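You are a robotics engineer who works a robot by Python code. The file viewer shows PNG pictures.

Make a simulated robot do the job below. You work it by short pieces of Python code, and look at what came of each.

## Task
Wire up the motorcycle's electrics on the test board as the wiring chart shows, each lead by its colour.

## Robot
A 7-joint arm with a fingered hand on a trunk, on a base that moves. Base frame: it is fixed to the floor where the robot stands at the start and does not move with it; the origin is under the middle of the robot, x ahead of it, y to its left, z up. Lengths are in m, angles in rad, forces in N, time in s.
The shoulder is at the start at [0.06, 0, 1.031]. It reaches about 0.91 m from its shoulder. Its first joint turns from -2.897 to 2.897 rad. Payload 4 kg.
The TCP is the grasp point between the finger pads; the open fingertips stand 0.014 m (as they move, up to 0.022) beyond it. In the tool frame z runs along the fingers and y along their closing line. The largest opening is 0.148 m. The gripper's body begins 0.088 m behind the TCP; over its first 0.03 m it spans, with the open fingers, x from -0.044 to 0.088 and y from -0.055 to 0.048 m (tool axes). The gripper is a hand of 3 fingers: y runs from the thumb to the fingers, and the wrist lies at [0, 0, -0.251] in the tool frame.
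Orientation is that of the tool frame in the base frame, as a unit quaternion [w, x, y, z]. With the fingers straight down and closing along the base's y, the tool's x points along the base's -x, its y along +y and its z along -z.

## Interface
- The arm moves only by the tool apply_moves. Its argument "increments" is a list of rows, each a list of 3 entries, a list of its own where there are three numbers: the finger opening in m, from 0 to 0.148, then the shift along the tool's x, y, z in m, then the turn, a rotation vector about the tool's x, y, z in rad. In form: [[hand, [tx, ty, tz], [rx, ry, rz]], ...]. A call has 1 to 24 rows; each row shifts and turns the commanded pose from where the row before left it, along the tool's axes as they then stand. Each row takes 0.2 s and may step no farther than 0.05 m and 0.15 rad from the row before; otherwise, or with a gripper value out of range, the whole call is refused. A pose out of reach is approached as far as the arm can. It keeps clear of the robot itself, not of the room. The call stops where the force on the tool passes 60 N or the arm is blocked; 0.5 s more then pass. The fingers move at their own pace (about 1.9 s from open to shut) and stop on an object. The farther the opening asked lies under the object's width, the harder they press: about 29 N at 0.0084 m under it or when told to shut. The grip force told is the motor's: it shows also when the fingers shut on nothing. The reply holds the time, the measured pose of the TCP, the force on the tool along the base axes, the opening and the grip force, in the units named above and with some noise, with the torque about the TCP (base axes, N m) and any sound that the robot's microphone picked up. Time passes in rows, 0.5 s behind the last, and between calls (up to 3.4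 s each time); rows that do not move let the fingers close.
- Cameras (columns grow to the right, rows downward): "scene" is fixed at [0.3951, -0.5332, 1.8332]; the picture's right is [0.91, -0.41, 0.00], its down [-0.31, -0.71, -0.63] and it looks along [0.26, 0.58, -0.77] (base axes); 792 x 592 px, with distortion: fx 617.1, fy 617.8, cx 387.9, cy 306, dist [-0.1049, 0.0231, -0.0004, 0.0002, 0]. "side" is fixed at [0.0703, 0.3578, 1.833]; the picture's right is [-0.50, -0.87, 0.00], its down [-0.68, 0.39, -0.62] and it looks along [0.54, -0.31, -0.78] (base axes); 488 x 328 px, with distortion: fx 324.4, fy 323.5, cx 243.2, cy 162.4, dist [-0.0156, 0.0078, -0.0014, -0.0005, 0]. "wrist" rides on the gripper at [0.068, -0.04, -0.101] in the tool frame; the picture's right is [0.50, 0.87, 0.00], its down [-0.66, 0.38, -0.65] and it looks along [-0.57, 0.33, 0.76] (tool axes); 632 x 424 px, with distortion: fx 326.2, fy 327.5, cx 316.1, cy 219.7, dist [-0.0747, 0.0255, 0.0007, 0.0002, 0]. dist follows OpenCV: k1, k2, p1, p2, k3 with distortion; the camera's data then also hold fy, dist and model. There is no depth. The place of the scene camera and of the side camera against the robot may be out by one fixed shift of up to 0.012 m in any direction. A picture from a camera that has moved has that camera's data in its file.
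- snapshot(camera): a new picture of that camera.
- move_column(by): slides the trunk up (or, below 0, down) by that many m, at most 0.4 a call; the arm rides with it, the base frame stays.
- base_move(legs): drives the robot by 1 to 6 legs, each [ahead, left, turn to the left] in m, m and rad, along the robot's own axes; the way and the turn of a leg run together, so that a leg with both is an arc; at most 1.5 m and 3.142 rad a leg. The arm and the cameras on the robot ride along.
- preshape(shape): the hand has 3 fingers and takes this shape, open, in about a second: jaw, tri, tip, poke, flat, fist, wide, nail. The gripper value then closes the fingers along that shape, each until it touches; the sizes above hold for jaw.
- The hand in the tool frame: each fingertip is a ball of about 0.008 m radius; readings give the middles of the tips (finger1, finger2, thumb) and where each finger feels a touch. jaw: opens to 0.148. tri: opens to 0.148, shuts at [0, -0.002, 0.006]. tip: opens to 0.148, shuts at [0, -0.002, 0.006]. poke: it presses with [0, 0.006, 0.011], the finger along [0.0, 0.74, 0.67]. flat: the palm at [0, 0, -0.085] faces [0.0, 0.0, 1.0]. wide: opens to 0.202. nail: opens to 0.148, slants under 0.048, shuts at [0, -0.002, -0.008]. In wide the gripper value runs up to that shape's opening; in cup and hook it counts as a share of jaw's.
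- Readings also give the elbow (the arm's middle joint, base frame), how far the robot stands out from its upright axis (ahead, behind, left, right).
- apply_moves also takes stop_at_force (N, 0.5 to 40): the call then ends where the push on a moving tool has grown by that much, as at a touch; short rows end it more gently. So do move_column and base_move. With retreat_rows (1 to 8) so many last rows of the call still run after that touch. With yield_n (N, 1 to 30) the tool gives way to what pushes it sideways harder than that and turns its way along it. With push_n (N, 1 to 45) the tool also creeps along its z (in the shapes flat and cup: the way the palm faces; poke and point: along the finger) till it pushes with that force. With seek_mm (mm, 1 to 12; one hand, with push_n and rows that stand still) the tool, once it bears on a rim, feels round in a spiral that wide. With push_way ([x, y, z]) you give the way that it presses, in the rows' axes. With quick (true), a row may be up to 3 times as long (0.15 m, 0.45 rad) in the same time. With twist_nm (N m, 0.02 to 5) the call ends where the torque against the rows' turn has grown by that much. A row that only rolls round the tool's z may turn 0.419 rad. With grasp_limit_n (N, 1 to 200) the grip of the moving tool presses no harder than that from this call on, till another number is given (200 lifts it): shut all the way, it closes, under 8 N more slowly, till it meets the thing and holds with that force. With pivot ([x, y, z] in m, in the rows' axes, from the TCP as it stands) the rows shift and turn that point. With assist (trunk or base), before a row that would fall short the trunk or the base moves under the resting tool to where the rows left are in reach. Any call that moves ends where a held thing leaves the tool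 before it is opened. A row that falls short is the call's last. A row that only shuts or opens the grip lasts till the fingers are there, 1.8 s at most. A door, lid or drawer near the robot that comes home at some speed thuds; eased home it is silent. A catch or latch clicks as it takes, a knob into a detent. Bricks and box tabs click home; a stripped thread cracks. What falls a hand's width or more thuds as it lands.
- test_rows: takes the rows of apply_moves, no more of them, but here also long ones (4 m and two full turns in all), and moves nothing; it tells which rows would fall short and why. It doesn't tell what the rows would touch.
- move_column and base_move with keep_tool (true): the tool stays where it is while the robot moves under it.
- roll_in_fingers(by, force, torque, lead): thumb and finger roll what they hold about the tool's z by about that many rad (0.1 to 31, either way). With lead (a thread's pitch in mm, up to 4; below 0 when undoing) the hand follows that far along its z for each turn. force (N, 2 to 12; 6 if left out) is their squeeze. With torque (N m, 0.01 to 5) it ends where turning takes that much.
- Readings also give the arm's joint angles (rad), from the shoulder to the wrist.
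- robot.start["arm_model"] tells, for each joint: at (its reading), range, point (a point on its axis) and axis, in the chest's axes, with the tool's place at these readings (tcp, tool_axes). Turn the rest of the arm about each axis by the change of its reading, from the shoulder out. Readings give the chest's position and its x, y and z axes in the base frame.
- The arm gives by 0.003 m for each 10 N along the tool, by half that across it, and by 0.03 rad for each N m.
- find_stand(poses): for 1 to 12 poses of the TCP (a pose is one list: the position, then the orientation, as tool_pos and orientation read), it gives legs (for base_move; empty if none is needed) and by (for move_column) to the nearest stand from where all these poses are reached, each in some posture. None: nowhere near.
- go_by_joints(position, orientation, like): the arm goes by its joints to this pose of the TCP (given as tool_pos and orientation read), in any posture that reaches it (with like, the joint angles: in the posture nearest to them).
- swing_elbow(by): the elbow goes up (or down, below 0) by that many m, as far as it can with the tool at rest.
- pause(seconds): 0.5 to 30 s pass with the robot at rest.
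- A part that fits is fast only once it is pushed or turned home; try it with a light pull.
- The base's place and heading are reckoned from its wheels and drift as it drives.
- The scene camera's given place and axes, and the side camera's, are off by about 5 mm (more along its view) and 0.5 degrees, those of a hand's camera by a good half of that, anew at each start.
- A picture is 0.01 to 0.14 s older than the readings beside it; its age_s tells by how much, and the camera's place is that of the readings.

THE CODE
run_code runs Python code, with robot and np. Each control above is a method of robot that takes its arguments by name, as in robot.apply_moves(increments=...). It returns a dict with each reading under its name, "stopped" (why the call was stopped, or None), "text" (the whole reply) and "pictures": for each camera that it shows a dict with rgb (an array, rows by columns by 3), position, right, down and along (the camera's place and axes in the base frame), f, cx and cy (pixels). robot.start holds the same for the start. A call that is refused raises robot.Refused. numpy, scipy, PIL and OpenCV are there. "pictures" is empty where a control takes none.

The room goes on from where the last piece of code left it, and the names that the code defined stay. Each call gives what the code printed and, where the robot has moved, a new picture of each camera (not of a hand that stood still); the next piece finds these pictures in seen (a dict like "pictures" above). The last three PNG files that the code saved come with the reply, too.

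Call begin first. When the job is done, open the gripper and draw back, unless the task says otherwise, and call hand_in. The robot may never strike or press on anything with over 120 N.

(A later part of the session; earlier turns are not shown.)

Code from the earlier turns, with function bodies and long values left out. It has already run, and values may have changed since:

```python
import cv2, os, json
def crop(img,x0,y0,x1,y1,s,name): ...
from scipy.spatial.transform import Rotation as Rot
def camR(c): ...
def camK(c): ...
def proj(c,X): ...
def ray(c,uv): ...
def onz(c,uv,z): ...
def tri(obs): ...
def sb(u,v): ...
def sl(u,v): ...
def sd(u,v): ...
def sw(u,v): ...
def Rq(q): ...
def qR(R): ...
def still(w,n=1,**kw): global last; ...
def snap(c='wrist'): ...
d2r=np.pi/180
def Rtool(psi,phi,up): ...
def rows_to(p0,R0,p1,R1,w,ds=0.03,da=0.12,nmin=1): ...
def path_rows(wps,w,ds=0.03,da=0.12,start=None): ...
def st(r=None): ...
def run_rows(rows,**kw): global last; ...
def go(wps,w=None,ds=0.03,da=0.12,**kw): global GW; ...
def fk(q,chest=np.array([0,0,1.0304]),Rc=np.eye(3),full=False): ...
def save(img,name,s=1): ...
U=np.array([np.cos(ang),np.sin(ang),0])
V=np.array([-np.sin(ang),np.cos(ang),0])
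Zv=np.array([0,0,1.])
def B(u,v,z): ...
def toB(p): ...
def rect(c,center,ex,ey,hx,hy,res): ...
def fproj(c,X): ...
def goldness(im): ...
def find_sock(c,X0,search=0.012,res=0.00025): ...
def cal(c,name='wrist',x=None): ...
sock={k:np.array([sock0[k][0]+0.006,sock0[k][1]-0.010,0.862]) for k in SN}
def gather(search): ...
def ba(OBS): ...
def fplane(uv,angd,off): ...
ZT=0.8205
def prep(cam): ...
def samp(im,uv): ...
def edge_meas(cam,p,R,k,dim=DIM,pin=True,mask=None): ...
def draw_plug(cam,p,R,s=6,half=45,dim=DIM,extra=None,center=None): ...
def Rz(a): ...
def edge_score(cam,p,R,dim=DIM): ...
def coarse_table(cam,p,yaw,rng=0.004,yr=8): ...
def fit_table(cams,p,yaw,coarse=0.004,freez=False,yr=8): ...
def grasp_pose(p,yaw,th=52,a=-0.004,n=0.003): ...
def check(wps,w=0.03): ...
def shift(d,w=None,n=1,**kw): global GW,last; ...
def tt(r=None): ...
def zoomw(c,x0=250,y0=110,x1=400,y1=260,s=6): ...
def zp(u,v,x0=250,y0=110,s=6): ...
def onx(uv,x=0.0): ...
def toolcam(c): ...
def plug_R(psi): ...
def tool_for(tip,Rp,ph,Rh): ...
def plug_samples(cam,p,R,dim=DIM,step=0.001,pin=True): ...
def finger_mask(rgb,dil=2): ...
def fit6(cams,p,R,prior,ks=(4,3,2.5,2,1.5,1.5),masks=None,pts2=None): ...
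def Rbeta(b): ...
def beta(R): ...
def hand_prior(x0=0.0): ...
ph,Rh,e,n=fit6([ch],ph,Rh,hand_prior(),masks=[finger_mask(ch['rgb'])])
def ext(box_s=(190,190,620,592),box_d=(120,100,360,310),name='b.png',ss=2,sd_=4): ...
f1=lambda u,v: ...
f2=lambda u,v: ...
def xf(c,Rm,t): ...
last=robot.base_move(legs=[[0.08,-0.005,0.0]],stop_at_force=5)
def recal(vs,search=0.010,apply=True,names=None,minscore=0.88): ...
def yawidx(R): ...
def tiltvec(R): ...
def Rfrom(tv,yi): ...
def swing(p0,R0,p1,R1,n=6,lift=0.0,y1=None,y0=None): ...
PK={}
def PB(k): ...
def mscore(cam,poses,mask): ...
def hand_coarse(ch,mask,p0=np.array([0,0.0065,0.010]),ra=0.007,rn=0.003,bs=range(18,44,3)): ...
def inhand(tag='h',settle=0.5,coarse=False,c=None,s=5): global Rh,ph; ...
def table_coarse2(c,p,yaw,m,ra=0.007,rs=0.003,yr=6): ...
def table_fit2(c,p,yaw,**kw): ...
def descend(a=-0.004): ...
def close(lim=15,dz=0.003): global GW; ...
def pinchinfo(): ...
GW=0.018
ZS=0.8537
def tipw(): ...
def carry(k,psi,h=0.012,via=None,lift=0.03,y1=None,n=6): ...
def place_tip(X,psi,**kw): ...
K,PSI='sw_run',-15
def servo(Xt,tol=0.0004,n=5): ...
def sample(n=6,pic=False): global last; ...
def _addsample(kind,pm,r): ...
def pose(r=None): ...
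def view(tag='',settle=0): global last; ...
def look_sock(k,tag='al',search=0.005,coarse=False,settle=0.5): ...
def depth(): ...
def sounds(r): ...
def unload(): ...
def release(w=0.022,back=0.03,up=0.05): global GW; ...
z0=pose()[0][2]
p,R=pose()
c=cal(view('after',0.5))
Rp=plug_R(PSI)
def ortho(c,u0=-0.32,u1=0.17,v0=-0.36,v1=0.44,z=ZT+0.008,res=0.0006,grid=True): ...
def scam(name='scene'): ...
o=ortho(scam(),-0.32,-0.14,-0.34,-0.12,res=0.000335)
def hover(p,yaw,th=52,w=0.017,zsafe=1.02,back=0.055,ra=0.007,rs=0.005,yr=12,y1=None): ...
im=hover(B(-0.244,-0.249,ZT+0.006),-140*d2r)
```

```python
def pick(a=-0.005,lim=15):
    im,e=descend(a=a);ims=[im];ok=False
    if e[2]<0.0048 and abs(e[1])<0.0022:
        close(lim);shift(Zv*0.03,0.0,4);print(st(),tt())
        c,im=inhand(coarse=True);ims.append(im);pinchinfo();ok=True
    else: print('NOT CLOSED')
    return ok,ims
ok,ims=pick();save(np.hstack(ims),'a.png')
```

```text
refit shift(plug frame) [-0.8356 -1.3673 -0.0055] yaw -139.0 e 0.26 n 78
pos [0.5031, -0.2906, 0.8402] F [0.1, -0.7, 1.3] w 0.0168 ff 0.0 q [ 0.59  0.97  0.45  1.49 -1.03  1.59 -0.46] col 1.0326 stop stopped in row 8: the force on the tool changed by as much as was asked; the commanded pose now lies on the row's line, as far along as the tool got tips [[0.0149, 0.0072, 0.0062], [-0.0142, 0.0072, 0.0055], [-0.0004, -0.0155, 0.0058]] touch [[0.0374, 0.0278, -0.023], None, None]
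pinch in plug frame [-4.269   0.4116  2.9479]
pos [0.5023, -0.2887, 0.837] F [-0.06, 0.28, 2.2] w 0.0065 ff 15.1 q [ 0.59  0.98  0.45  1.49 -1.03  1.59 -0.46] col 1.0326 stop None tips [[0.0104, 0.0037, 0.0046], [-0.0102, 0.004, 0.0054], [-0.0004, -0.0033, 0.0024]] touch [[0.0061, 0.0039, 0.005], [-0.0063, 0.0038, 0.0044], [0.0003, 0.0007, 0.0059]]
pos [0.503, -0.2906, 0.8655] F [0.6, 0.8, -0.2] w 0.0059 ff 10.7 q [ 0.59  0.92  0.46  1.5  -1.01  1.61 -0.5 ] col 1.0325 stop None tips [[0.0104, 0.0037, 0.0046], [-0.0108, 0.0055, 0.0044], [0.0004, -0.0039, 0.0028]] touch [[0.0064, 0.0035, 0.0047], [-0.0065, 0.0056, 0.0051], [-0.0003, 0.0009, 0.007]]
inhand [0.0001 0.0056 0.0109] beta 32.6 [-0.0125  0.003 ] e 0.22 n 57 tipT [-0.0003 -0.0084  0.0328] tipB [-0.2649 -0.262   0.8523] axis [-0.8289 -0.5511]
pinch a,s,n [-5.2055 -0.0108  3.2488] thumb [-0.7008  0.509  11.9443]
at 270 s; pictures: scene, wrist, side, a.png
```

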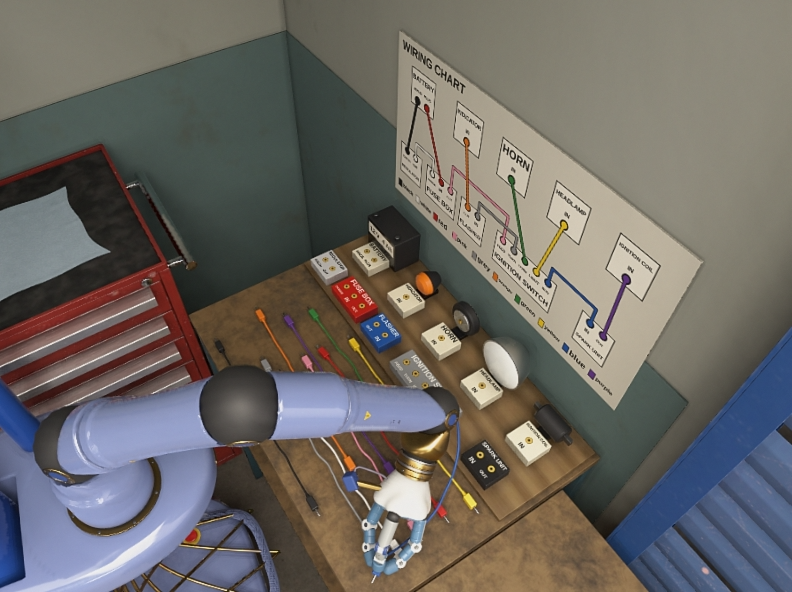

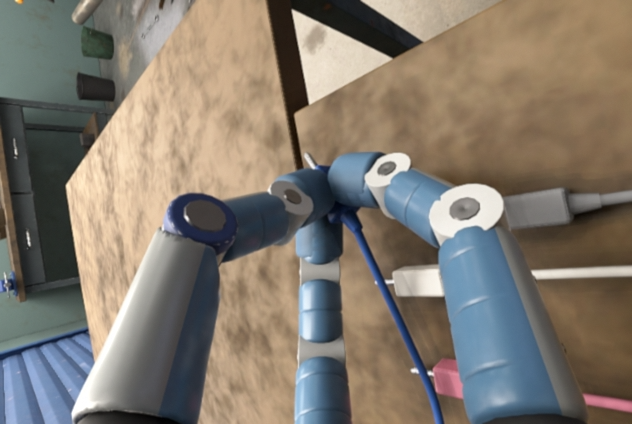

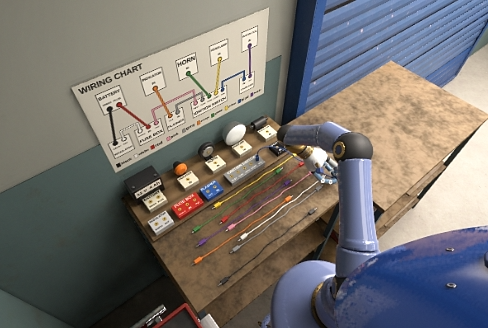

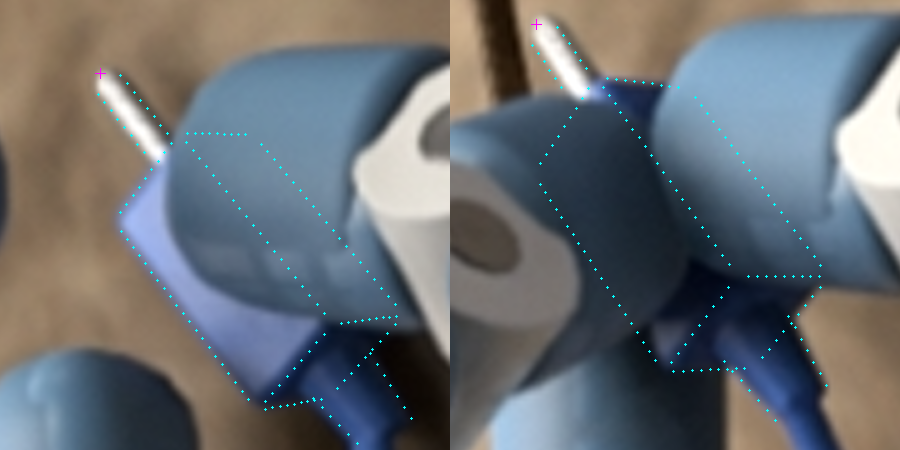

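```python
def align(k,psi):
    ims=[];inhand(settle=0)
    place_tip(sock[k]+SOFF+Zv*0.011,psi,ds=0.012,stop_at_force=4)
    if last['stopped']: print(st(),tt());return False,ims
    for h in (0.007,0.004,0.003,0.003,None):
        X,s,im,tip=look_sock(k,settle=0.5 if not ims else 0,coarse=(not ims));ims.append(im)
        if s<0.75: print('socket not seen');return False,ims
        e=X-tip
        if h is None or (np.linalg.norm(e[:2])<0.0006 and -e[2]<0.0048): break
        shift(e+Zv*h,0.0,2)
    return np.linalg.norm(e[:2])<0.001,ims
SOFF=np.zeros(3)
K,PSI='sp_in',25
if carry(K,PSI):
    ok,ims=align(K,PSI);print(ok);pinchinfo()
    if ims: save(np.hstack(ims[-4:]),'a.png')
```

```text
pos [0.7258, -0.1973, 0.9378] F [-0.4, 0.5, 0.0] w 0.0065 ff 10.5 q [ 1.09  0.87  0.99  1.46 -0.38  0.73 -0.65] col 1.0327 stop None
inhand [0.0002 0.006  0.011 ] beta 28.3 [-0.037  -0.0073] e 0.24 n 45 tipT [-0.0007 -0.0064  0.0339] tipB [ 0.0089 -0.1832  0.9056] axis [ 0.0816 -0.0035]
inhand [0.0003 0.006  0.0119] beta 36.0 [0.0452 0.0219] e 0.27 n 47 tipT [ 0.0014 -0.0093  0.0329] tipB [ 0.0025 -0.1809  0.8641] axis [-0.1513  0.038 ]
   socket seen at offset [ 2.  -0.4] score 0.97 tip-socket (u,v,z) mm [-5.7469  1.7331 10.4241] 5
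inhand [0.0004 0.0058 0.0116] beta 36.7 [0.0483 0.0106] e 0.34 n 57 tipT [ 0.0016 -0.0097  0.0324] tipB [ 0.0067 -0.1824  0.8599] axis [-0.1653  0.0392]
   socket seen at offset [ 1.2 -0.2] score 0.96 tip-socket (u,v,z) mm [-0.6742  0.0491  6.1793] 7
inhand [0.0003 0.0059 0.0116] beta 35.8 [0.0351 0.0033] e 0.27 n 55 tipT [ 0.0012 -0.0093  0.0327] tipB [ 0.0089 -0.1827  0.8584] axis [-0.1456  0.0299]
   socket seen at offset [ 2.2 -0.4] score 0.94 tip-socket (u,v,z) mm [ 0.5155 -0.1131  4.6873] 9
True
pinch a,s,n [-3.9361 -0.219   5.6011] thumb [-2.0524  0.5181 11.7446]
at 280 s; pictures: scene, wrist, side, a.png
```

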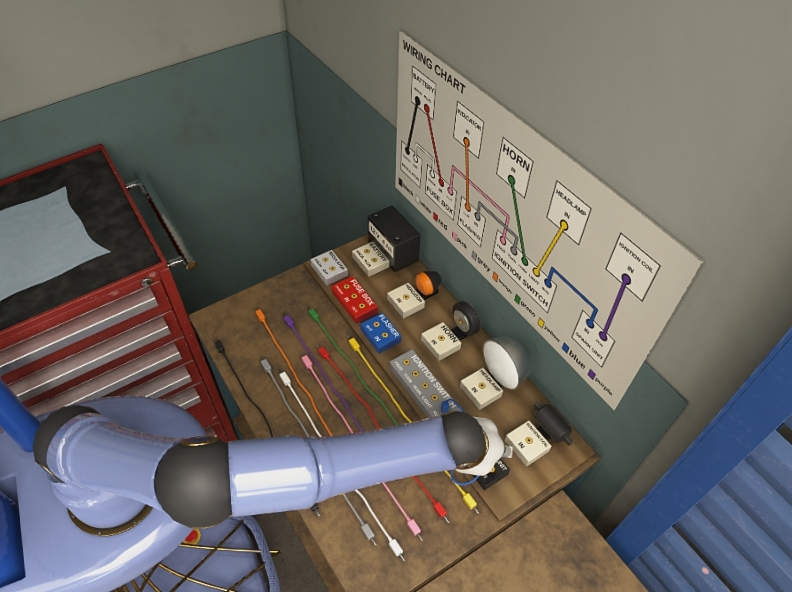

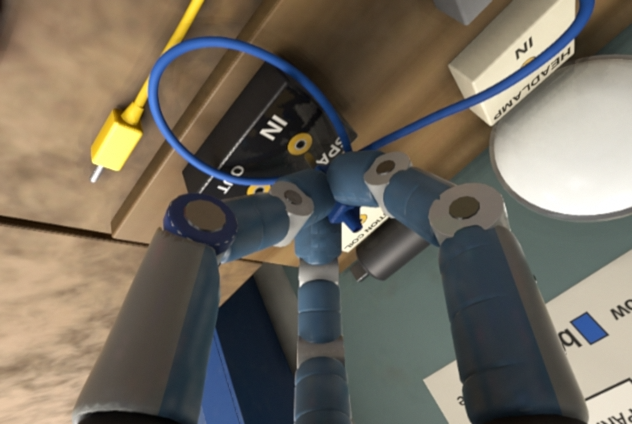

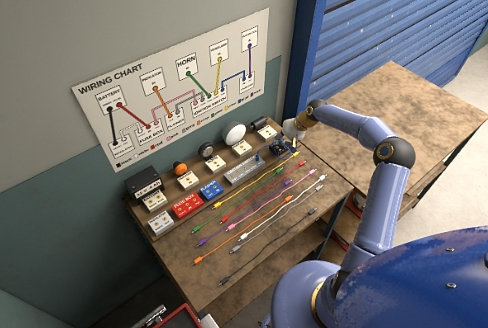

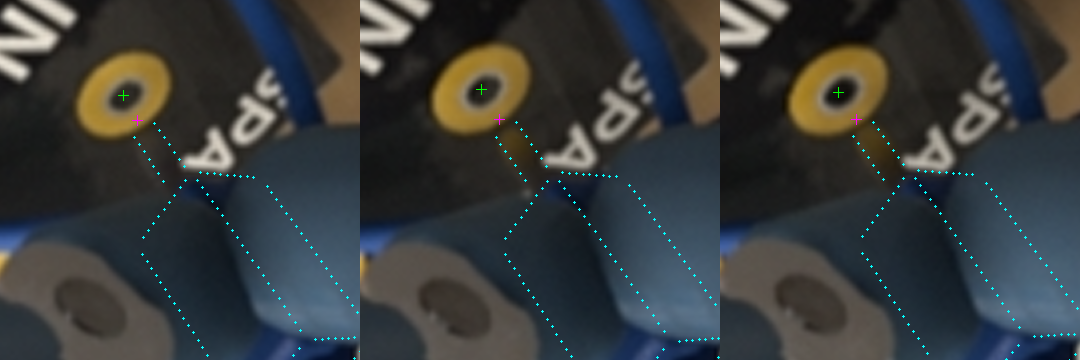

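```python
a=crop(seen['side']['rgb'],230,105,330,185,8,'a.png');b=crop(seen['scene']['rgb'],420,380,540,520,5,'a.png')
c_=crop(seen['wrist']['rgb'],130,20,460,270,3,'b.png')
save(np.hstack([a,b[:640]]),'a.png')
```

```text
at 280 s; pictures: b.png, a.png
```

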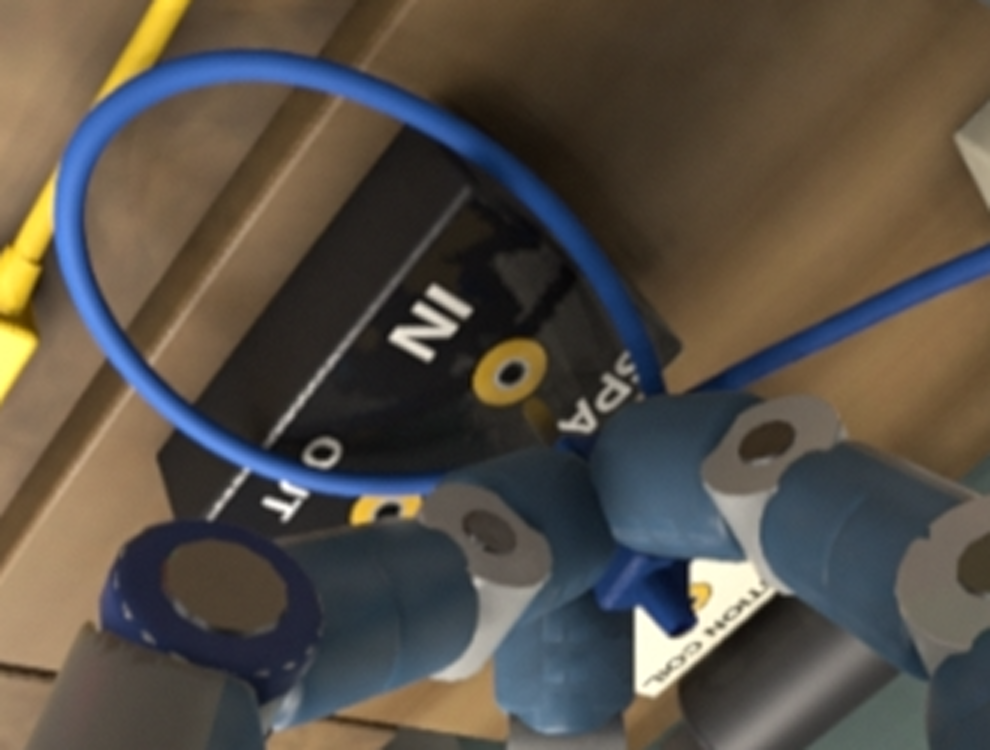

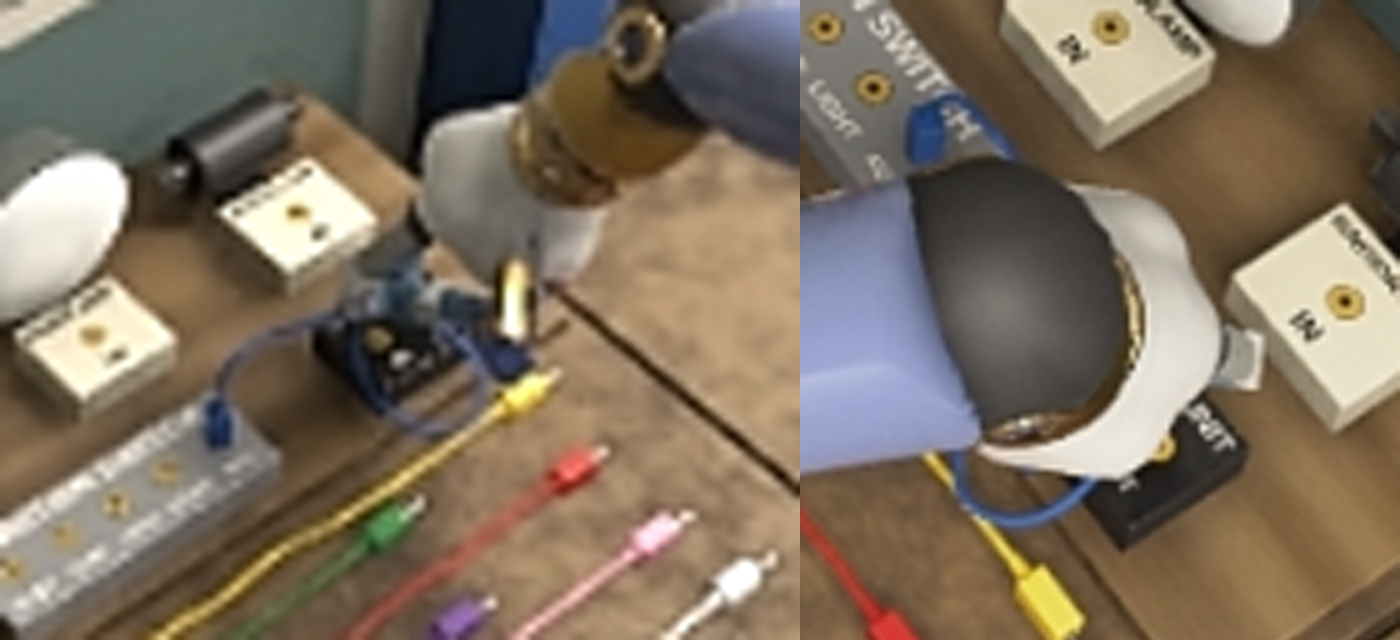

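```python
shift(Zv*0.07,0.0,5,stop_at_force=4);print(st())
v1=view('x')
shift(Zv*0.05-V*0.06-U*0.02,0.0,5,stop_at_force=4);print(st())
a=crop(snap('side')['rgb'],220,80,350,190,6,'a.png');b=crop(snap('scene')['rgb'],420,370,585,535,4,'a.png')
save(np.hstack([a,b]),'a.png');save(v1['rgb'],'b.png')
```

```text
pos [0.7321, -0.1968, 0.9603] F [0.1, 1.0, 0.4] w 0.0063 ff 10.7 q [ 0.99  0.85  0.93  1.31 -0.36  0.9  -0.62] col 1.0327 stop None
pos [0.7219, -0.2599, 1.0115] F [0.1, -0.8, -0.6] w 0.0063 ff 10.8 q [ 1.04  0.88  0.98  1.08 -0.35  1.12 -0.72] col 1.0326 stop None
at 288 s; pictures: scene, wrist, side, a.png, b.png
```

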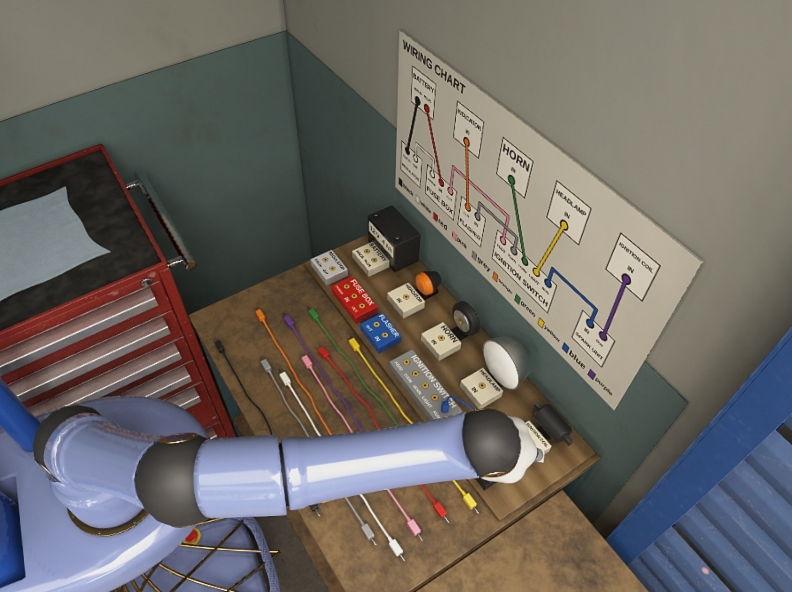

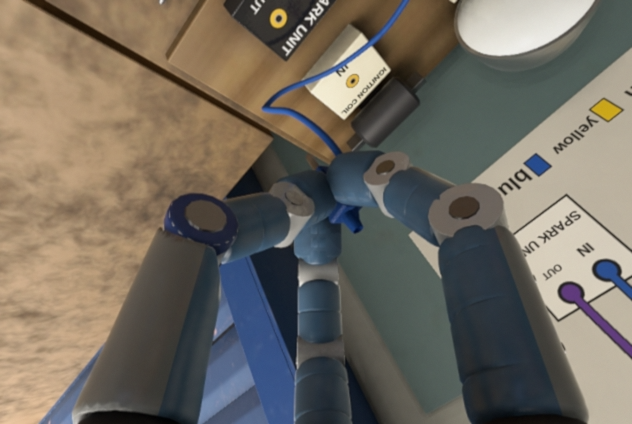

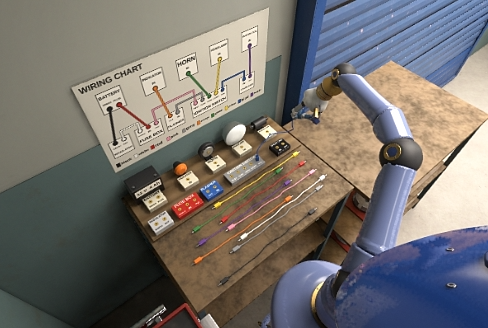

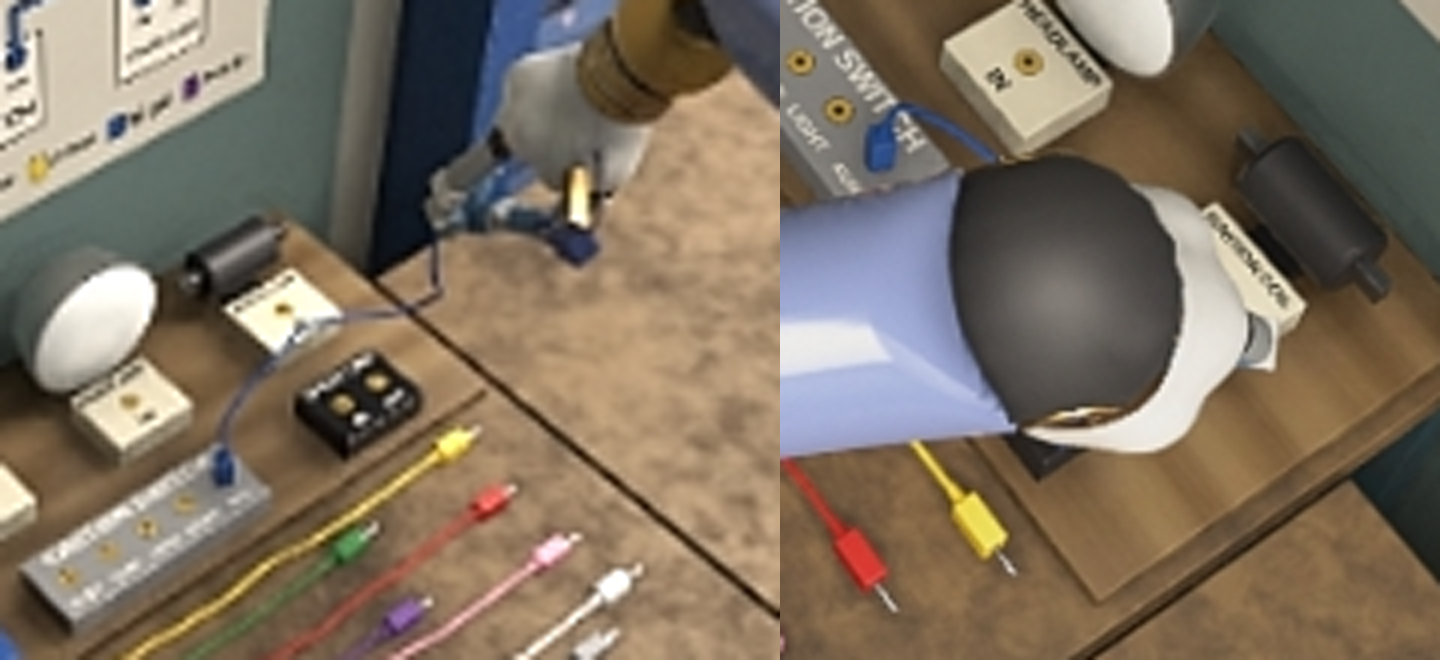

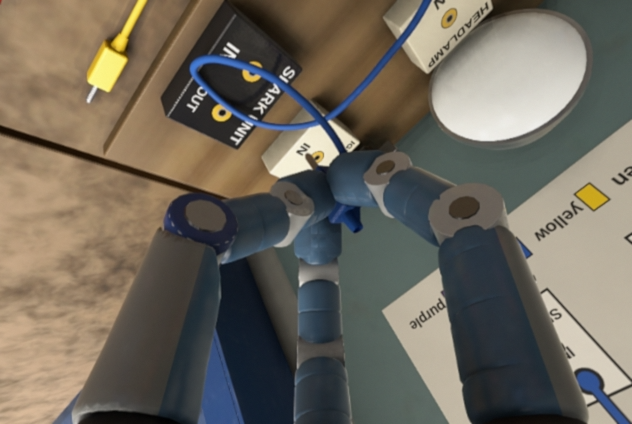

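```python
p0,R0=pose()
R1=Rtool(-115,50,-90);p1=B(-0.13,-0.335,0.93)
wps=swing(p0,R0,p1,R1,5)
print(check(wps,0.0),[np.linalg.norm(p-sock['sw_run']-Zv*0.033).round(3) for p,R in wps])
go(wps,0.0,ds=0.02,da=0.09);print(st())
c,im=inhand(coarse=True,settle=0);pinchinfo()
a=crop(snap('side')['rgb'],230,100,360,210,6,'a.png');b=crop(snap('scene')['rgb'],400,390,565,555,4,'a.png')
save(np.hstack([a,b]),'a.png')
```

```text
every row is in reach
fingertips at the last pose, as now bent (base frame): [[0.612, -0.358, 0.923], [0.632, -0.368, 0.923], [0.621, -0.366, 0.93]] [np.float64(0.223), np.float64(0.236), np.float64(0.253), np.float64(0.273), np.float64(0.296)]
pos [0.6226, -0.3614, 0.9292] F [-0.9, 0.1, 0.8] w 0.0063 ff 10.1 q [ 0.55  0.96  0.45  1.14 -1.21  1.52 -1.03] col 1.0324 stop None
inhand [0.     0.0067 0.0114] beta 31.1 [-0.0039 -0.0106] e 0.27 n 60 tipT [-0.0001 -0.0068  0.0337] tipB [-0.1471 -0.3585  0.9129] axis [-0.5416 -0.8252]
pinch a,s,n [-3.869  -0.3814  5.7751] thumb [-3.8636 -0.3985 12.0779]
at 292 s; pictures: scene, wrist, side, a.png
```

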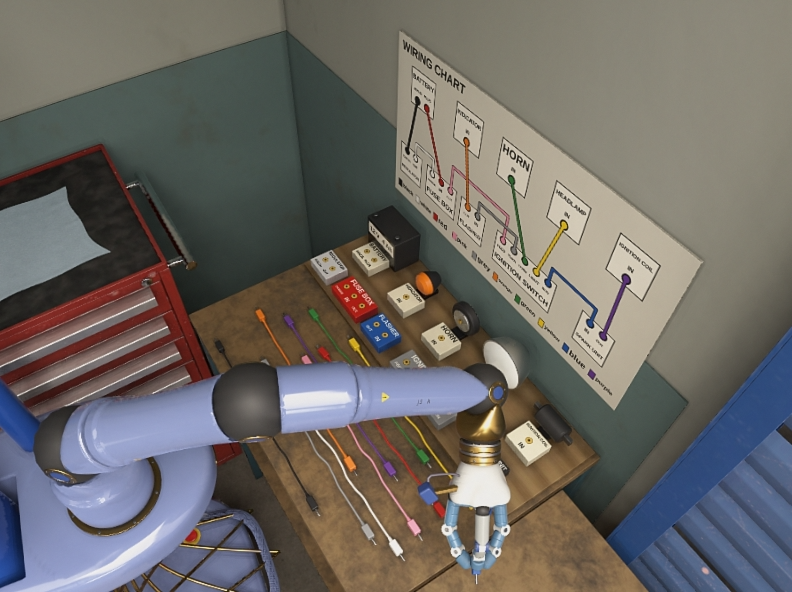

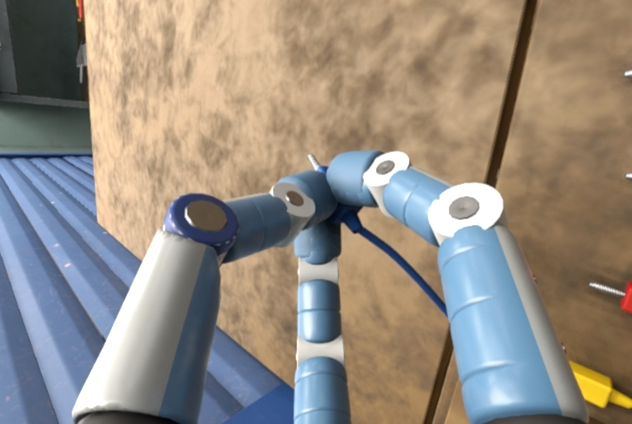

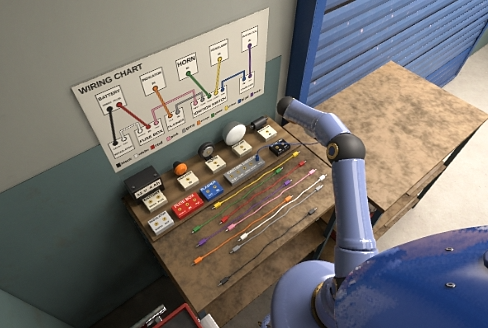

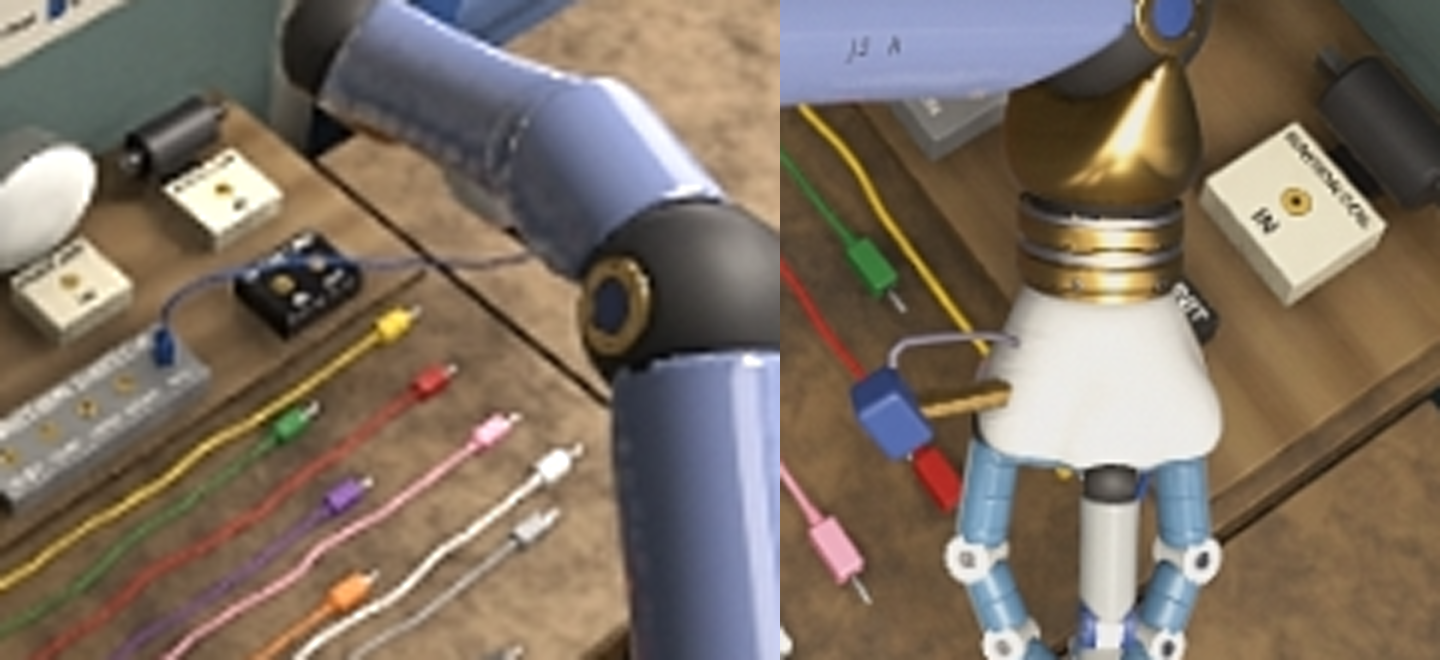

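```python
def sideim(box=(200,90,340,200),s=4): return cv2.resize(np.ascontiguousarray(snap('side')['rgb'][box[1]:box[3],box[0]:box[2]]),None,fx=s,fy=s,interpolation=cv2.INTER_CUBIC)
ims=[];wi=[]
for pos,psi,th in [(B(-0.07,-0.33,0.915),-160,35),(B(-0.02,-0.27,0.915),-168,10),(B(0.0,-0.21,0.915),-165,-15)]:
    p0,R0=pose();wps=swing(p0,R0,pos,Rtool(psi,th,-90),3)
    t=check(wps,0.0)
    if not t.startswith('every'): print(t);break
    go(wps,0.0,ds=0.02,da=0.09);print(st())
    ims.append(sideim());wi.append(cv2.resize(view('x')['rgb'],(560,376)))
save(np.vstack([np.hstack(ims),np.hstack(wi)]),'a.png')
```

```text
would fall short: row 2, 3 (row 2: the arm is stretched; short by 0.014 m and 0.175 rad; no clear posture reaches the last pose from here; it does with the base 0.2 m ahead and 0.0 to the left; with assist the robot looks for a place from which the rows are in reach)
fingertips at the last pose, as now bent (base frame): [[0.679, -0.339, 0.908], [0.686, -0.36, 0.908], [0.679, -0.351, 0.913]]
Traceback (most recent call last):
  File "code49", line 10, in <module>
    save(np.vstack([np.hstack(ims),np.hstack(wi)]),'a.png')
                    ~~~~~~~~~^^^^^
ValueError: need at least one array to concatenate
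at 292 s; pictures: scene, wrist, side
```

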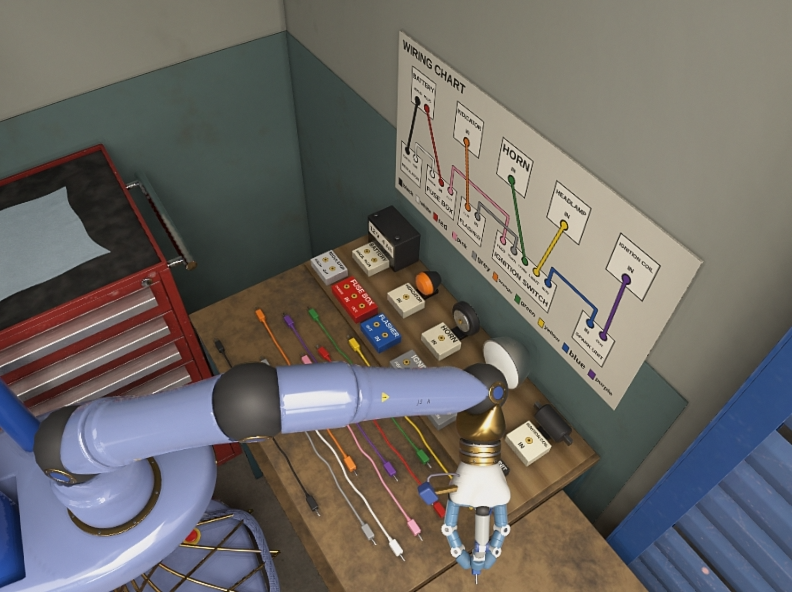

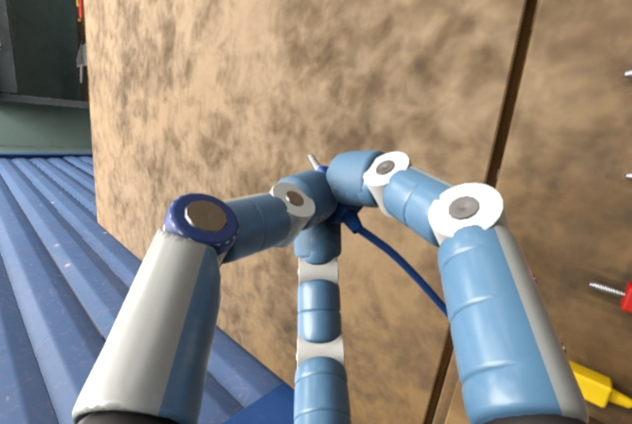

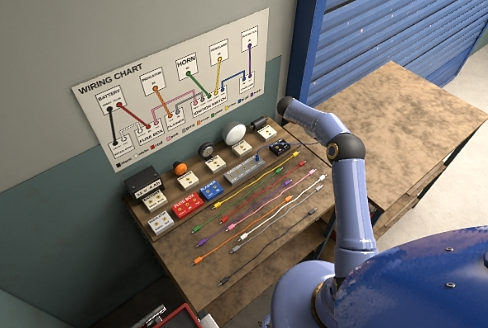

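```python
ims=[];wi=[]
for pos,psi,th in [(B(-0.12,-0.30,0.885),-150,-10),(B(-0.07,-0.27,0.89),-160,-30),(B(-0.02,-0.22,0.90),-160,-30)]:
    p0,R0=pose();wps=swing(p0,R0,pos,Rtool(psi,th,-90),3)
    t=check(wps,0.0)
    if not t.startswith('every'): print(t);break
    go(wps,0.0,ds=0.02,da=0.09);print(st())
    ims.append(sideim());wi.append(cv2.resize(view('x')['rgb'],(560,376)))
save(np.vstack([np.hstack(ims),np.hstack(wi)]),'a.png')
```

```text
pos [0.6287, -0.3273, 0.8841] F [-1.2, -0.4, -0.2] w 0.0062 ff 10.7 q [ 1.09  0.93  0.82  1.26 -0.54  1.1  -0.83] col 1.0334 stop None
pos [0.6717, -0.2886, 0.8901] F [0.4, 0.4, 0.6] w 0.0058 ff 10.1 q [ 1.24  0.92  0.93  1.49 -0.4   0.7  -0.74] col 1.0334 stop None
pos [0.7156, -0.233, 0.8998] F [0.2, 0.9, -0.3] w 0.0058 ff 10.4 q [ 1.08  0.89  0.89  1.47 -0.4   0.67 -0.62] col 1.0334 stop None
at 299 s; pictures: scene, wrist, side, a.png
```

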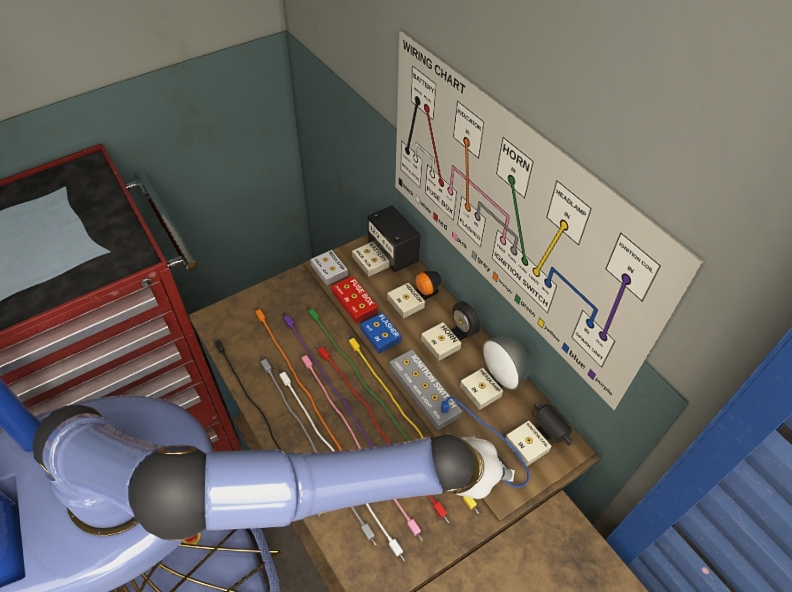

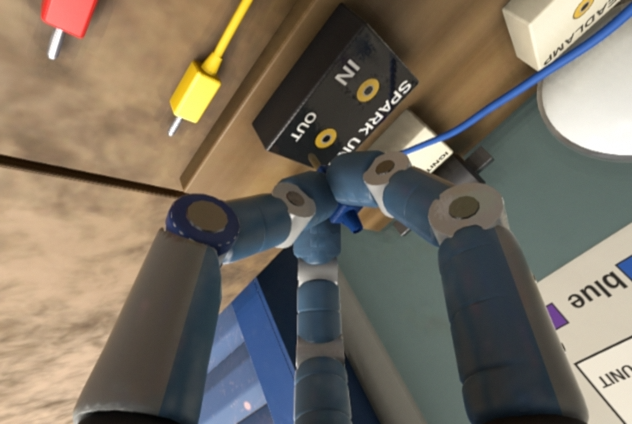

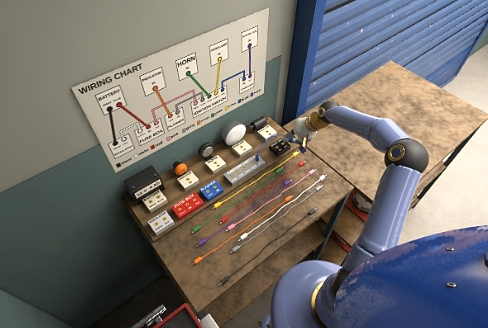

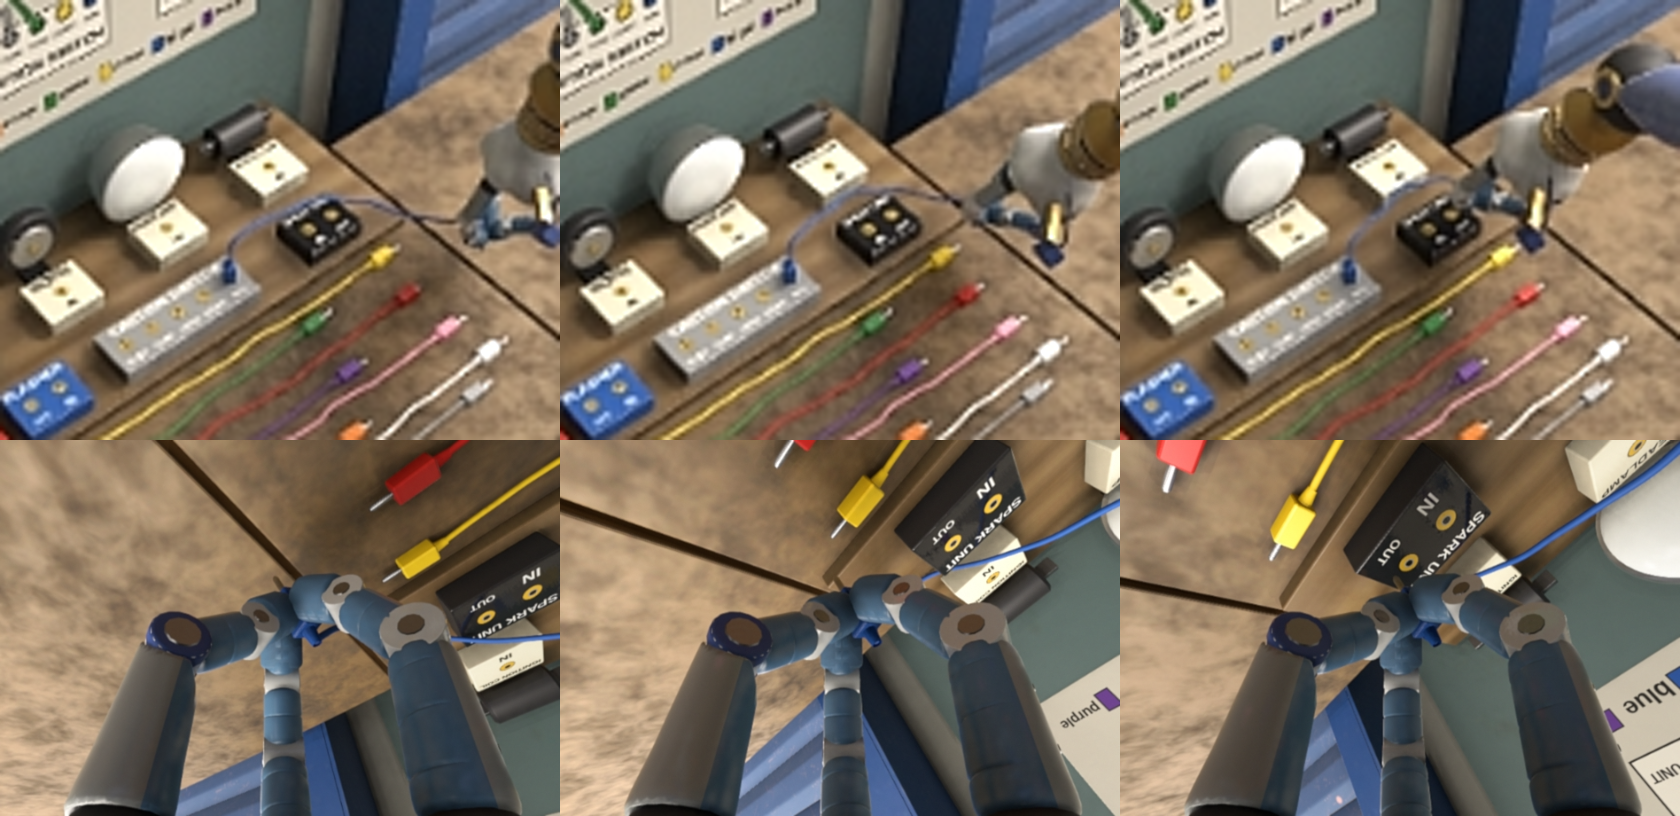

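```python
def align(k,psi):
    global Rh
    ims=[];inhand(settle=0,coarse=True)
    place_tip(sock[k]+SOFF+Zv*0.012,psi,ds=0.012,stop_at_force=4)
    if last['stopped']: print(st(),tt());return False,ims
    for h in (0.007,0.004,0.003,0.003,0.003,None):
        X,s,im,tip=look_sock(k,settle=0.5 if not ims else 0,coarse=(not ims));ims.append(im)
        if s<0.72: print('socket not seen');return False,ims
        e=X-tip;ax=pose()[1]@Rh[:,0];tilt=np.linalg.norm(ax[:2])
        if h is None or (np.linalg.norm(e[:2])<0.0006 and -e[2]<0.0048 and tilt<0.07): break
        if tilt>0.06 and len(ims)<=2: place_tip(X+Zv*max(h,0.006),psi,ds=0.006,da=0.06)
        else: shift(e+Zv*h,0.0,2)
    return np.linalg.norm(e[:2])<0.001 and tilt<0.09,ims
SOFF=U*0.0015
p0,R0=pose();p1,R1=tool_for(sock[K]+Zv*0.018,plug_R(PSI),ph,Rh);go([(p1,R1)],0.0,ds=0.015)
ok,ims=align(K,PSI);print(ok);pinchinfo()
if ims: save(np.hstack(ims[-4:]),'a.png')
```

```text
inhand [-0.      0.0068  0.0118] beta 26.6 [-0.0267  0.0014] e 0.19 n 48 tipT [-0.0007 -0.0048  0.0351] tipB [ 0.0093 -0.1816  0.8736] axis [ 0.0816 -0.003 ]
inhand [-0.      0.0068  0.0118] beta 26.8 [-0.0375 -0.0055] e 0.29 n 51 tipT [-0.001  -0.0049  0.035 ] tipB [ 0.0083 -0.1831  0.8649] axis [ 0.0011 -0.0145]
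   socket seen at offset [ 2.8 -0. ] score 0.96 tip-socket (u,v,z) mm [-0.671  -0.8554 11.2133] 7
inhand [-0.      0.0071  0.0123] beta 26.5 [-0.0269 -0.0046] e 0.25 n 47 tipT [-0.0007 -0.0045  0.0355] tipB [ 0.0085 -0.182   0.8602] axis [ 0.0036 -0.0034]
   socket seen at offset [ 2.2 -0.8] score 0.95 tip-socket (u,v,z) mm [0.0831 1.0414 6.5598] 9
inhand [-0.      0.0069  0.0117] beta 26.2 [-0.0493 -0.0095] e 0.29 n 49 tipT [-0.0013 -0.0046  0.035 ] tipB [ 0.0086 -0.1834  0.8585] axis [ 0.0141 -0.0229]
   socket seen at offset [ 2.4 -0.4] score 0.92 tip-socket (u,v,z) mm [-0.0479 -0.7697  4.856 ] 11
inhand [-0.      0.0069  0.012 ] beta 26.9 [-0.0255 -0.0426] e 0.24 n 52 tipT [-0.0007 -0.0049  0.0352] tipB [ 0.0083 -0.1825  0.856 ] axis [-0.0059 -0.0044]
   socket seen at offset [ 1.8 -0.6] score 0.91 tip-socket (u,v,z) mm [0.3294 0.3382 2.3078] 13
True
pinch a,s,n [-4.2413 -0.1704  6.527 ] thumb [-5.1066 -0.6912 12.2176]
at 305 s; pictures: scene, wrist, side, a.png
```

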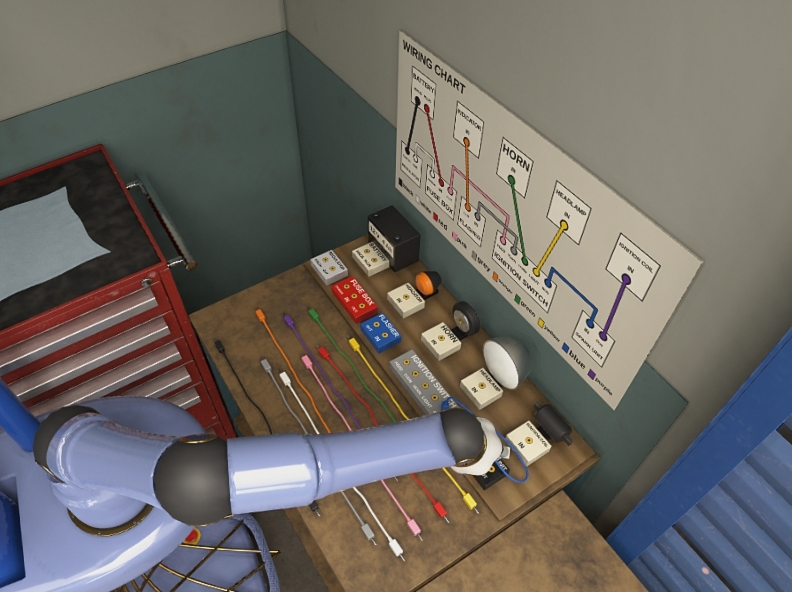

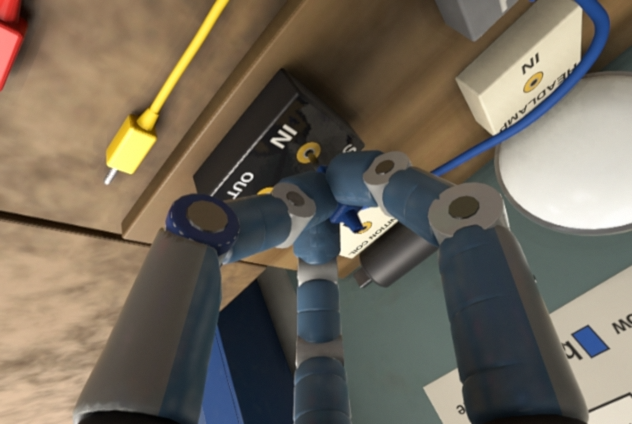

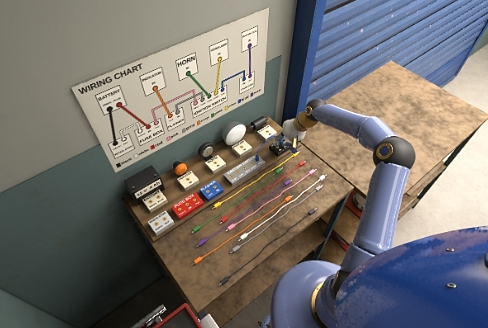

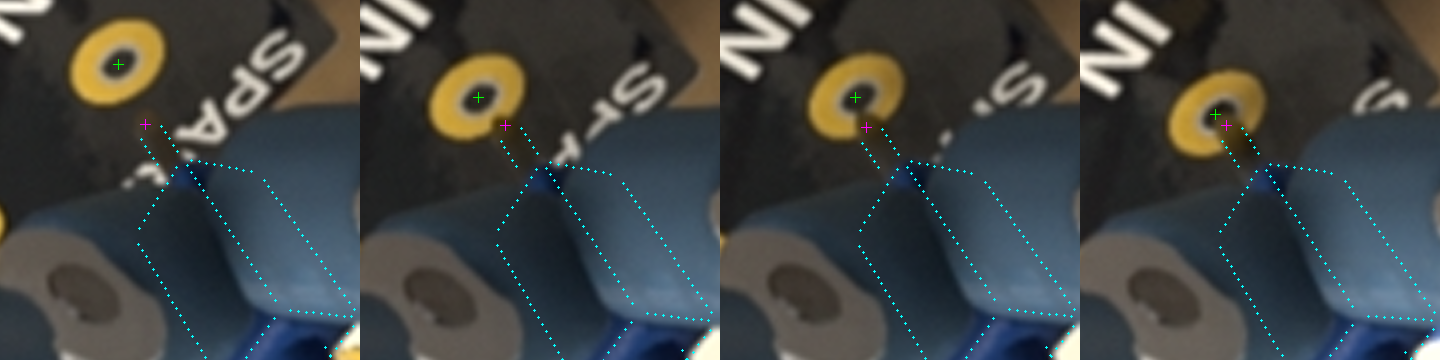

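```python
def insert(maxF=17):
    d0=depth();snapd=False
    r=shift(-Zv*(0.005-d0/1000),0.0,7,stop_at_force=4);print('enter',r['force'],'depth %.1f'%depth(),r['stopped'] and 'stop')
    if depth()<1.8: print('ON THE RIM?');return False
    for i in range(12):
        kw=dict(grasp_limit_n=25) if i==1 else {}
        r=shift(-Zv*0.0025,0.0,1,**kw);s=sounds(r);print('  ',r['force'],r['gripper_width'],'depth %.1f'%depth(),s,r['stopped'] or '')
        if any('snap' in x for x in s): snapd=True;break
        if r['force'][2]>maxF or r['stopped'] or np.linalg.norm(r['force'][:2])>6 or depth()>19: break
    if snapd:
        r=shift(-Zv*0.0012,0.0,1);print('  home',r['force'],'depth %.1f'%depth(),sounds(r))
    return snapd
def release(w=0.018,back=0.03):
    global GW
    unload();shift(Zv*0.0015,0.0,1);still(0.0,1);print('pull',last['force'],'depth %.1f'%depth(),sounds(last))
    p,R=pose();h=R[:,2].copy();h[2]=0;h/=np.linalg.norm(h)
    shift(-Zv*0.0005,0.016,3);still(w,2);GW=w;print('open',last['force'],last['gripper_width'],last.get('touch'),sounds(last))
    for d,n in ((-h*back*0.6+Zv*0.008,3),(-h*back*0.4+Zv*0.015,2)):
        shift(d,w,n,stop_at_force=4)
        if last['stopped'] or sounds(last): print(st(),tt(),sounds(last));return False
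    print('clear',last['force'],last.get('touch'));return True
def seat(k,psi):
    c=cal(view('after',0.5));p,R,e,n=fit6([c],*mscore(c,[(plug_R(psi+d),sock[k]+SOFF+Zv*0.012+np.array([[x,y,0] for x in np.arange(-.004,.0041,.0005) for y in np.arange(-.004,.0041,.0005)])) for d in(-8,0,8)],finger_mask(c['rgb'],1))[0][1:],lambda p,R:np.r_[(p[2]-ZS-0.012)/0.0002,R[:2,0]/0.03],ks=(2.5,2,1.5),masks=[finger_mask(c['rgb'],1)])
    print('seated plug offset',(toB(p)-toB(sock[k]))*1000,'e %.2f n %d'%(e,n));return draw_plug(c,p,R,5,45,center=p)
if insert():
    if release():
        p,R=pose();go([(p-R[:,2]*0.03,R)],stop_at_force=4);save(seat(K,PSI),'a.png')
```

```text
enter [0.2, 0.2, 2.3] depth 4.0 None
   [-0.3, 0.3, 2.4] 0.0064 depth 5.7 [] 
   [-1.3, 0.0, 4.2] 0.006 depth 8.3 [] 
   [-3.8, 0.1, 9.0] 0.0058 depth 8.6 [] 
   [-3.5, -1.8, 8.6] 0.0058 depth 11.0 [] 
   [-4.0, -1.4, 10.8] 0.0058 depth 12.3 [] 
   [-5.5, -3.6, 2.8] 0.0058 depth 17.3 []
at 310 s; pictures: scene, wrist, side
```

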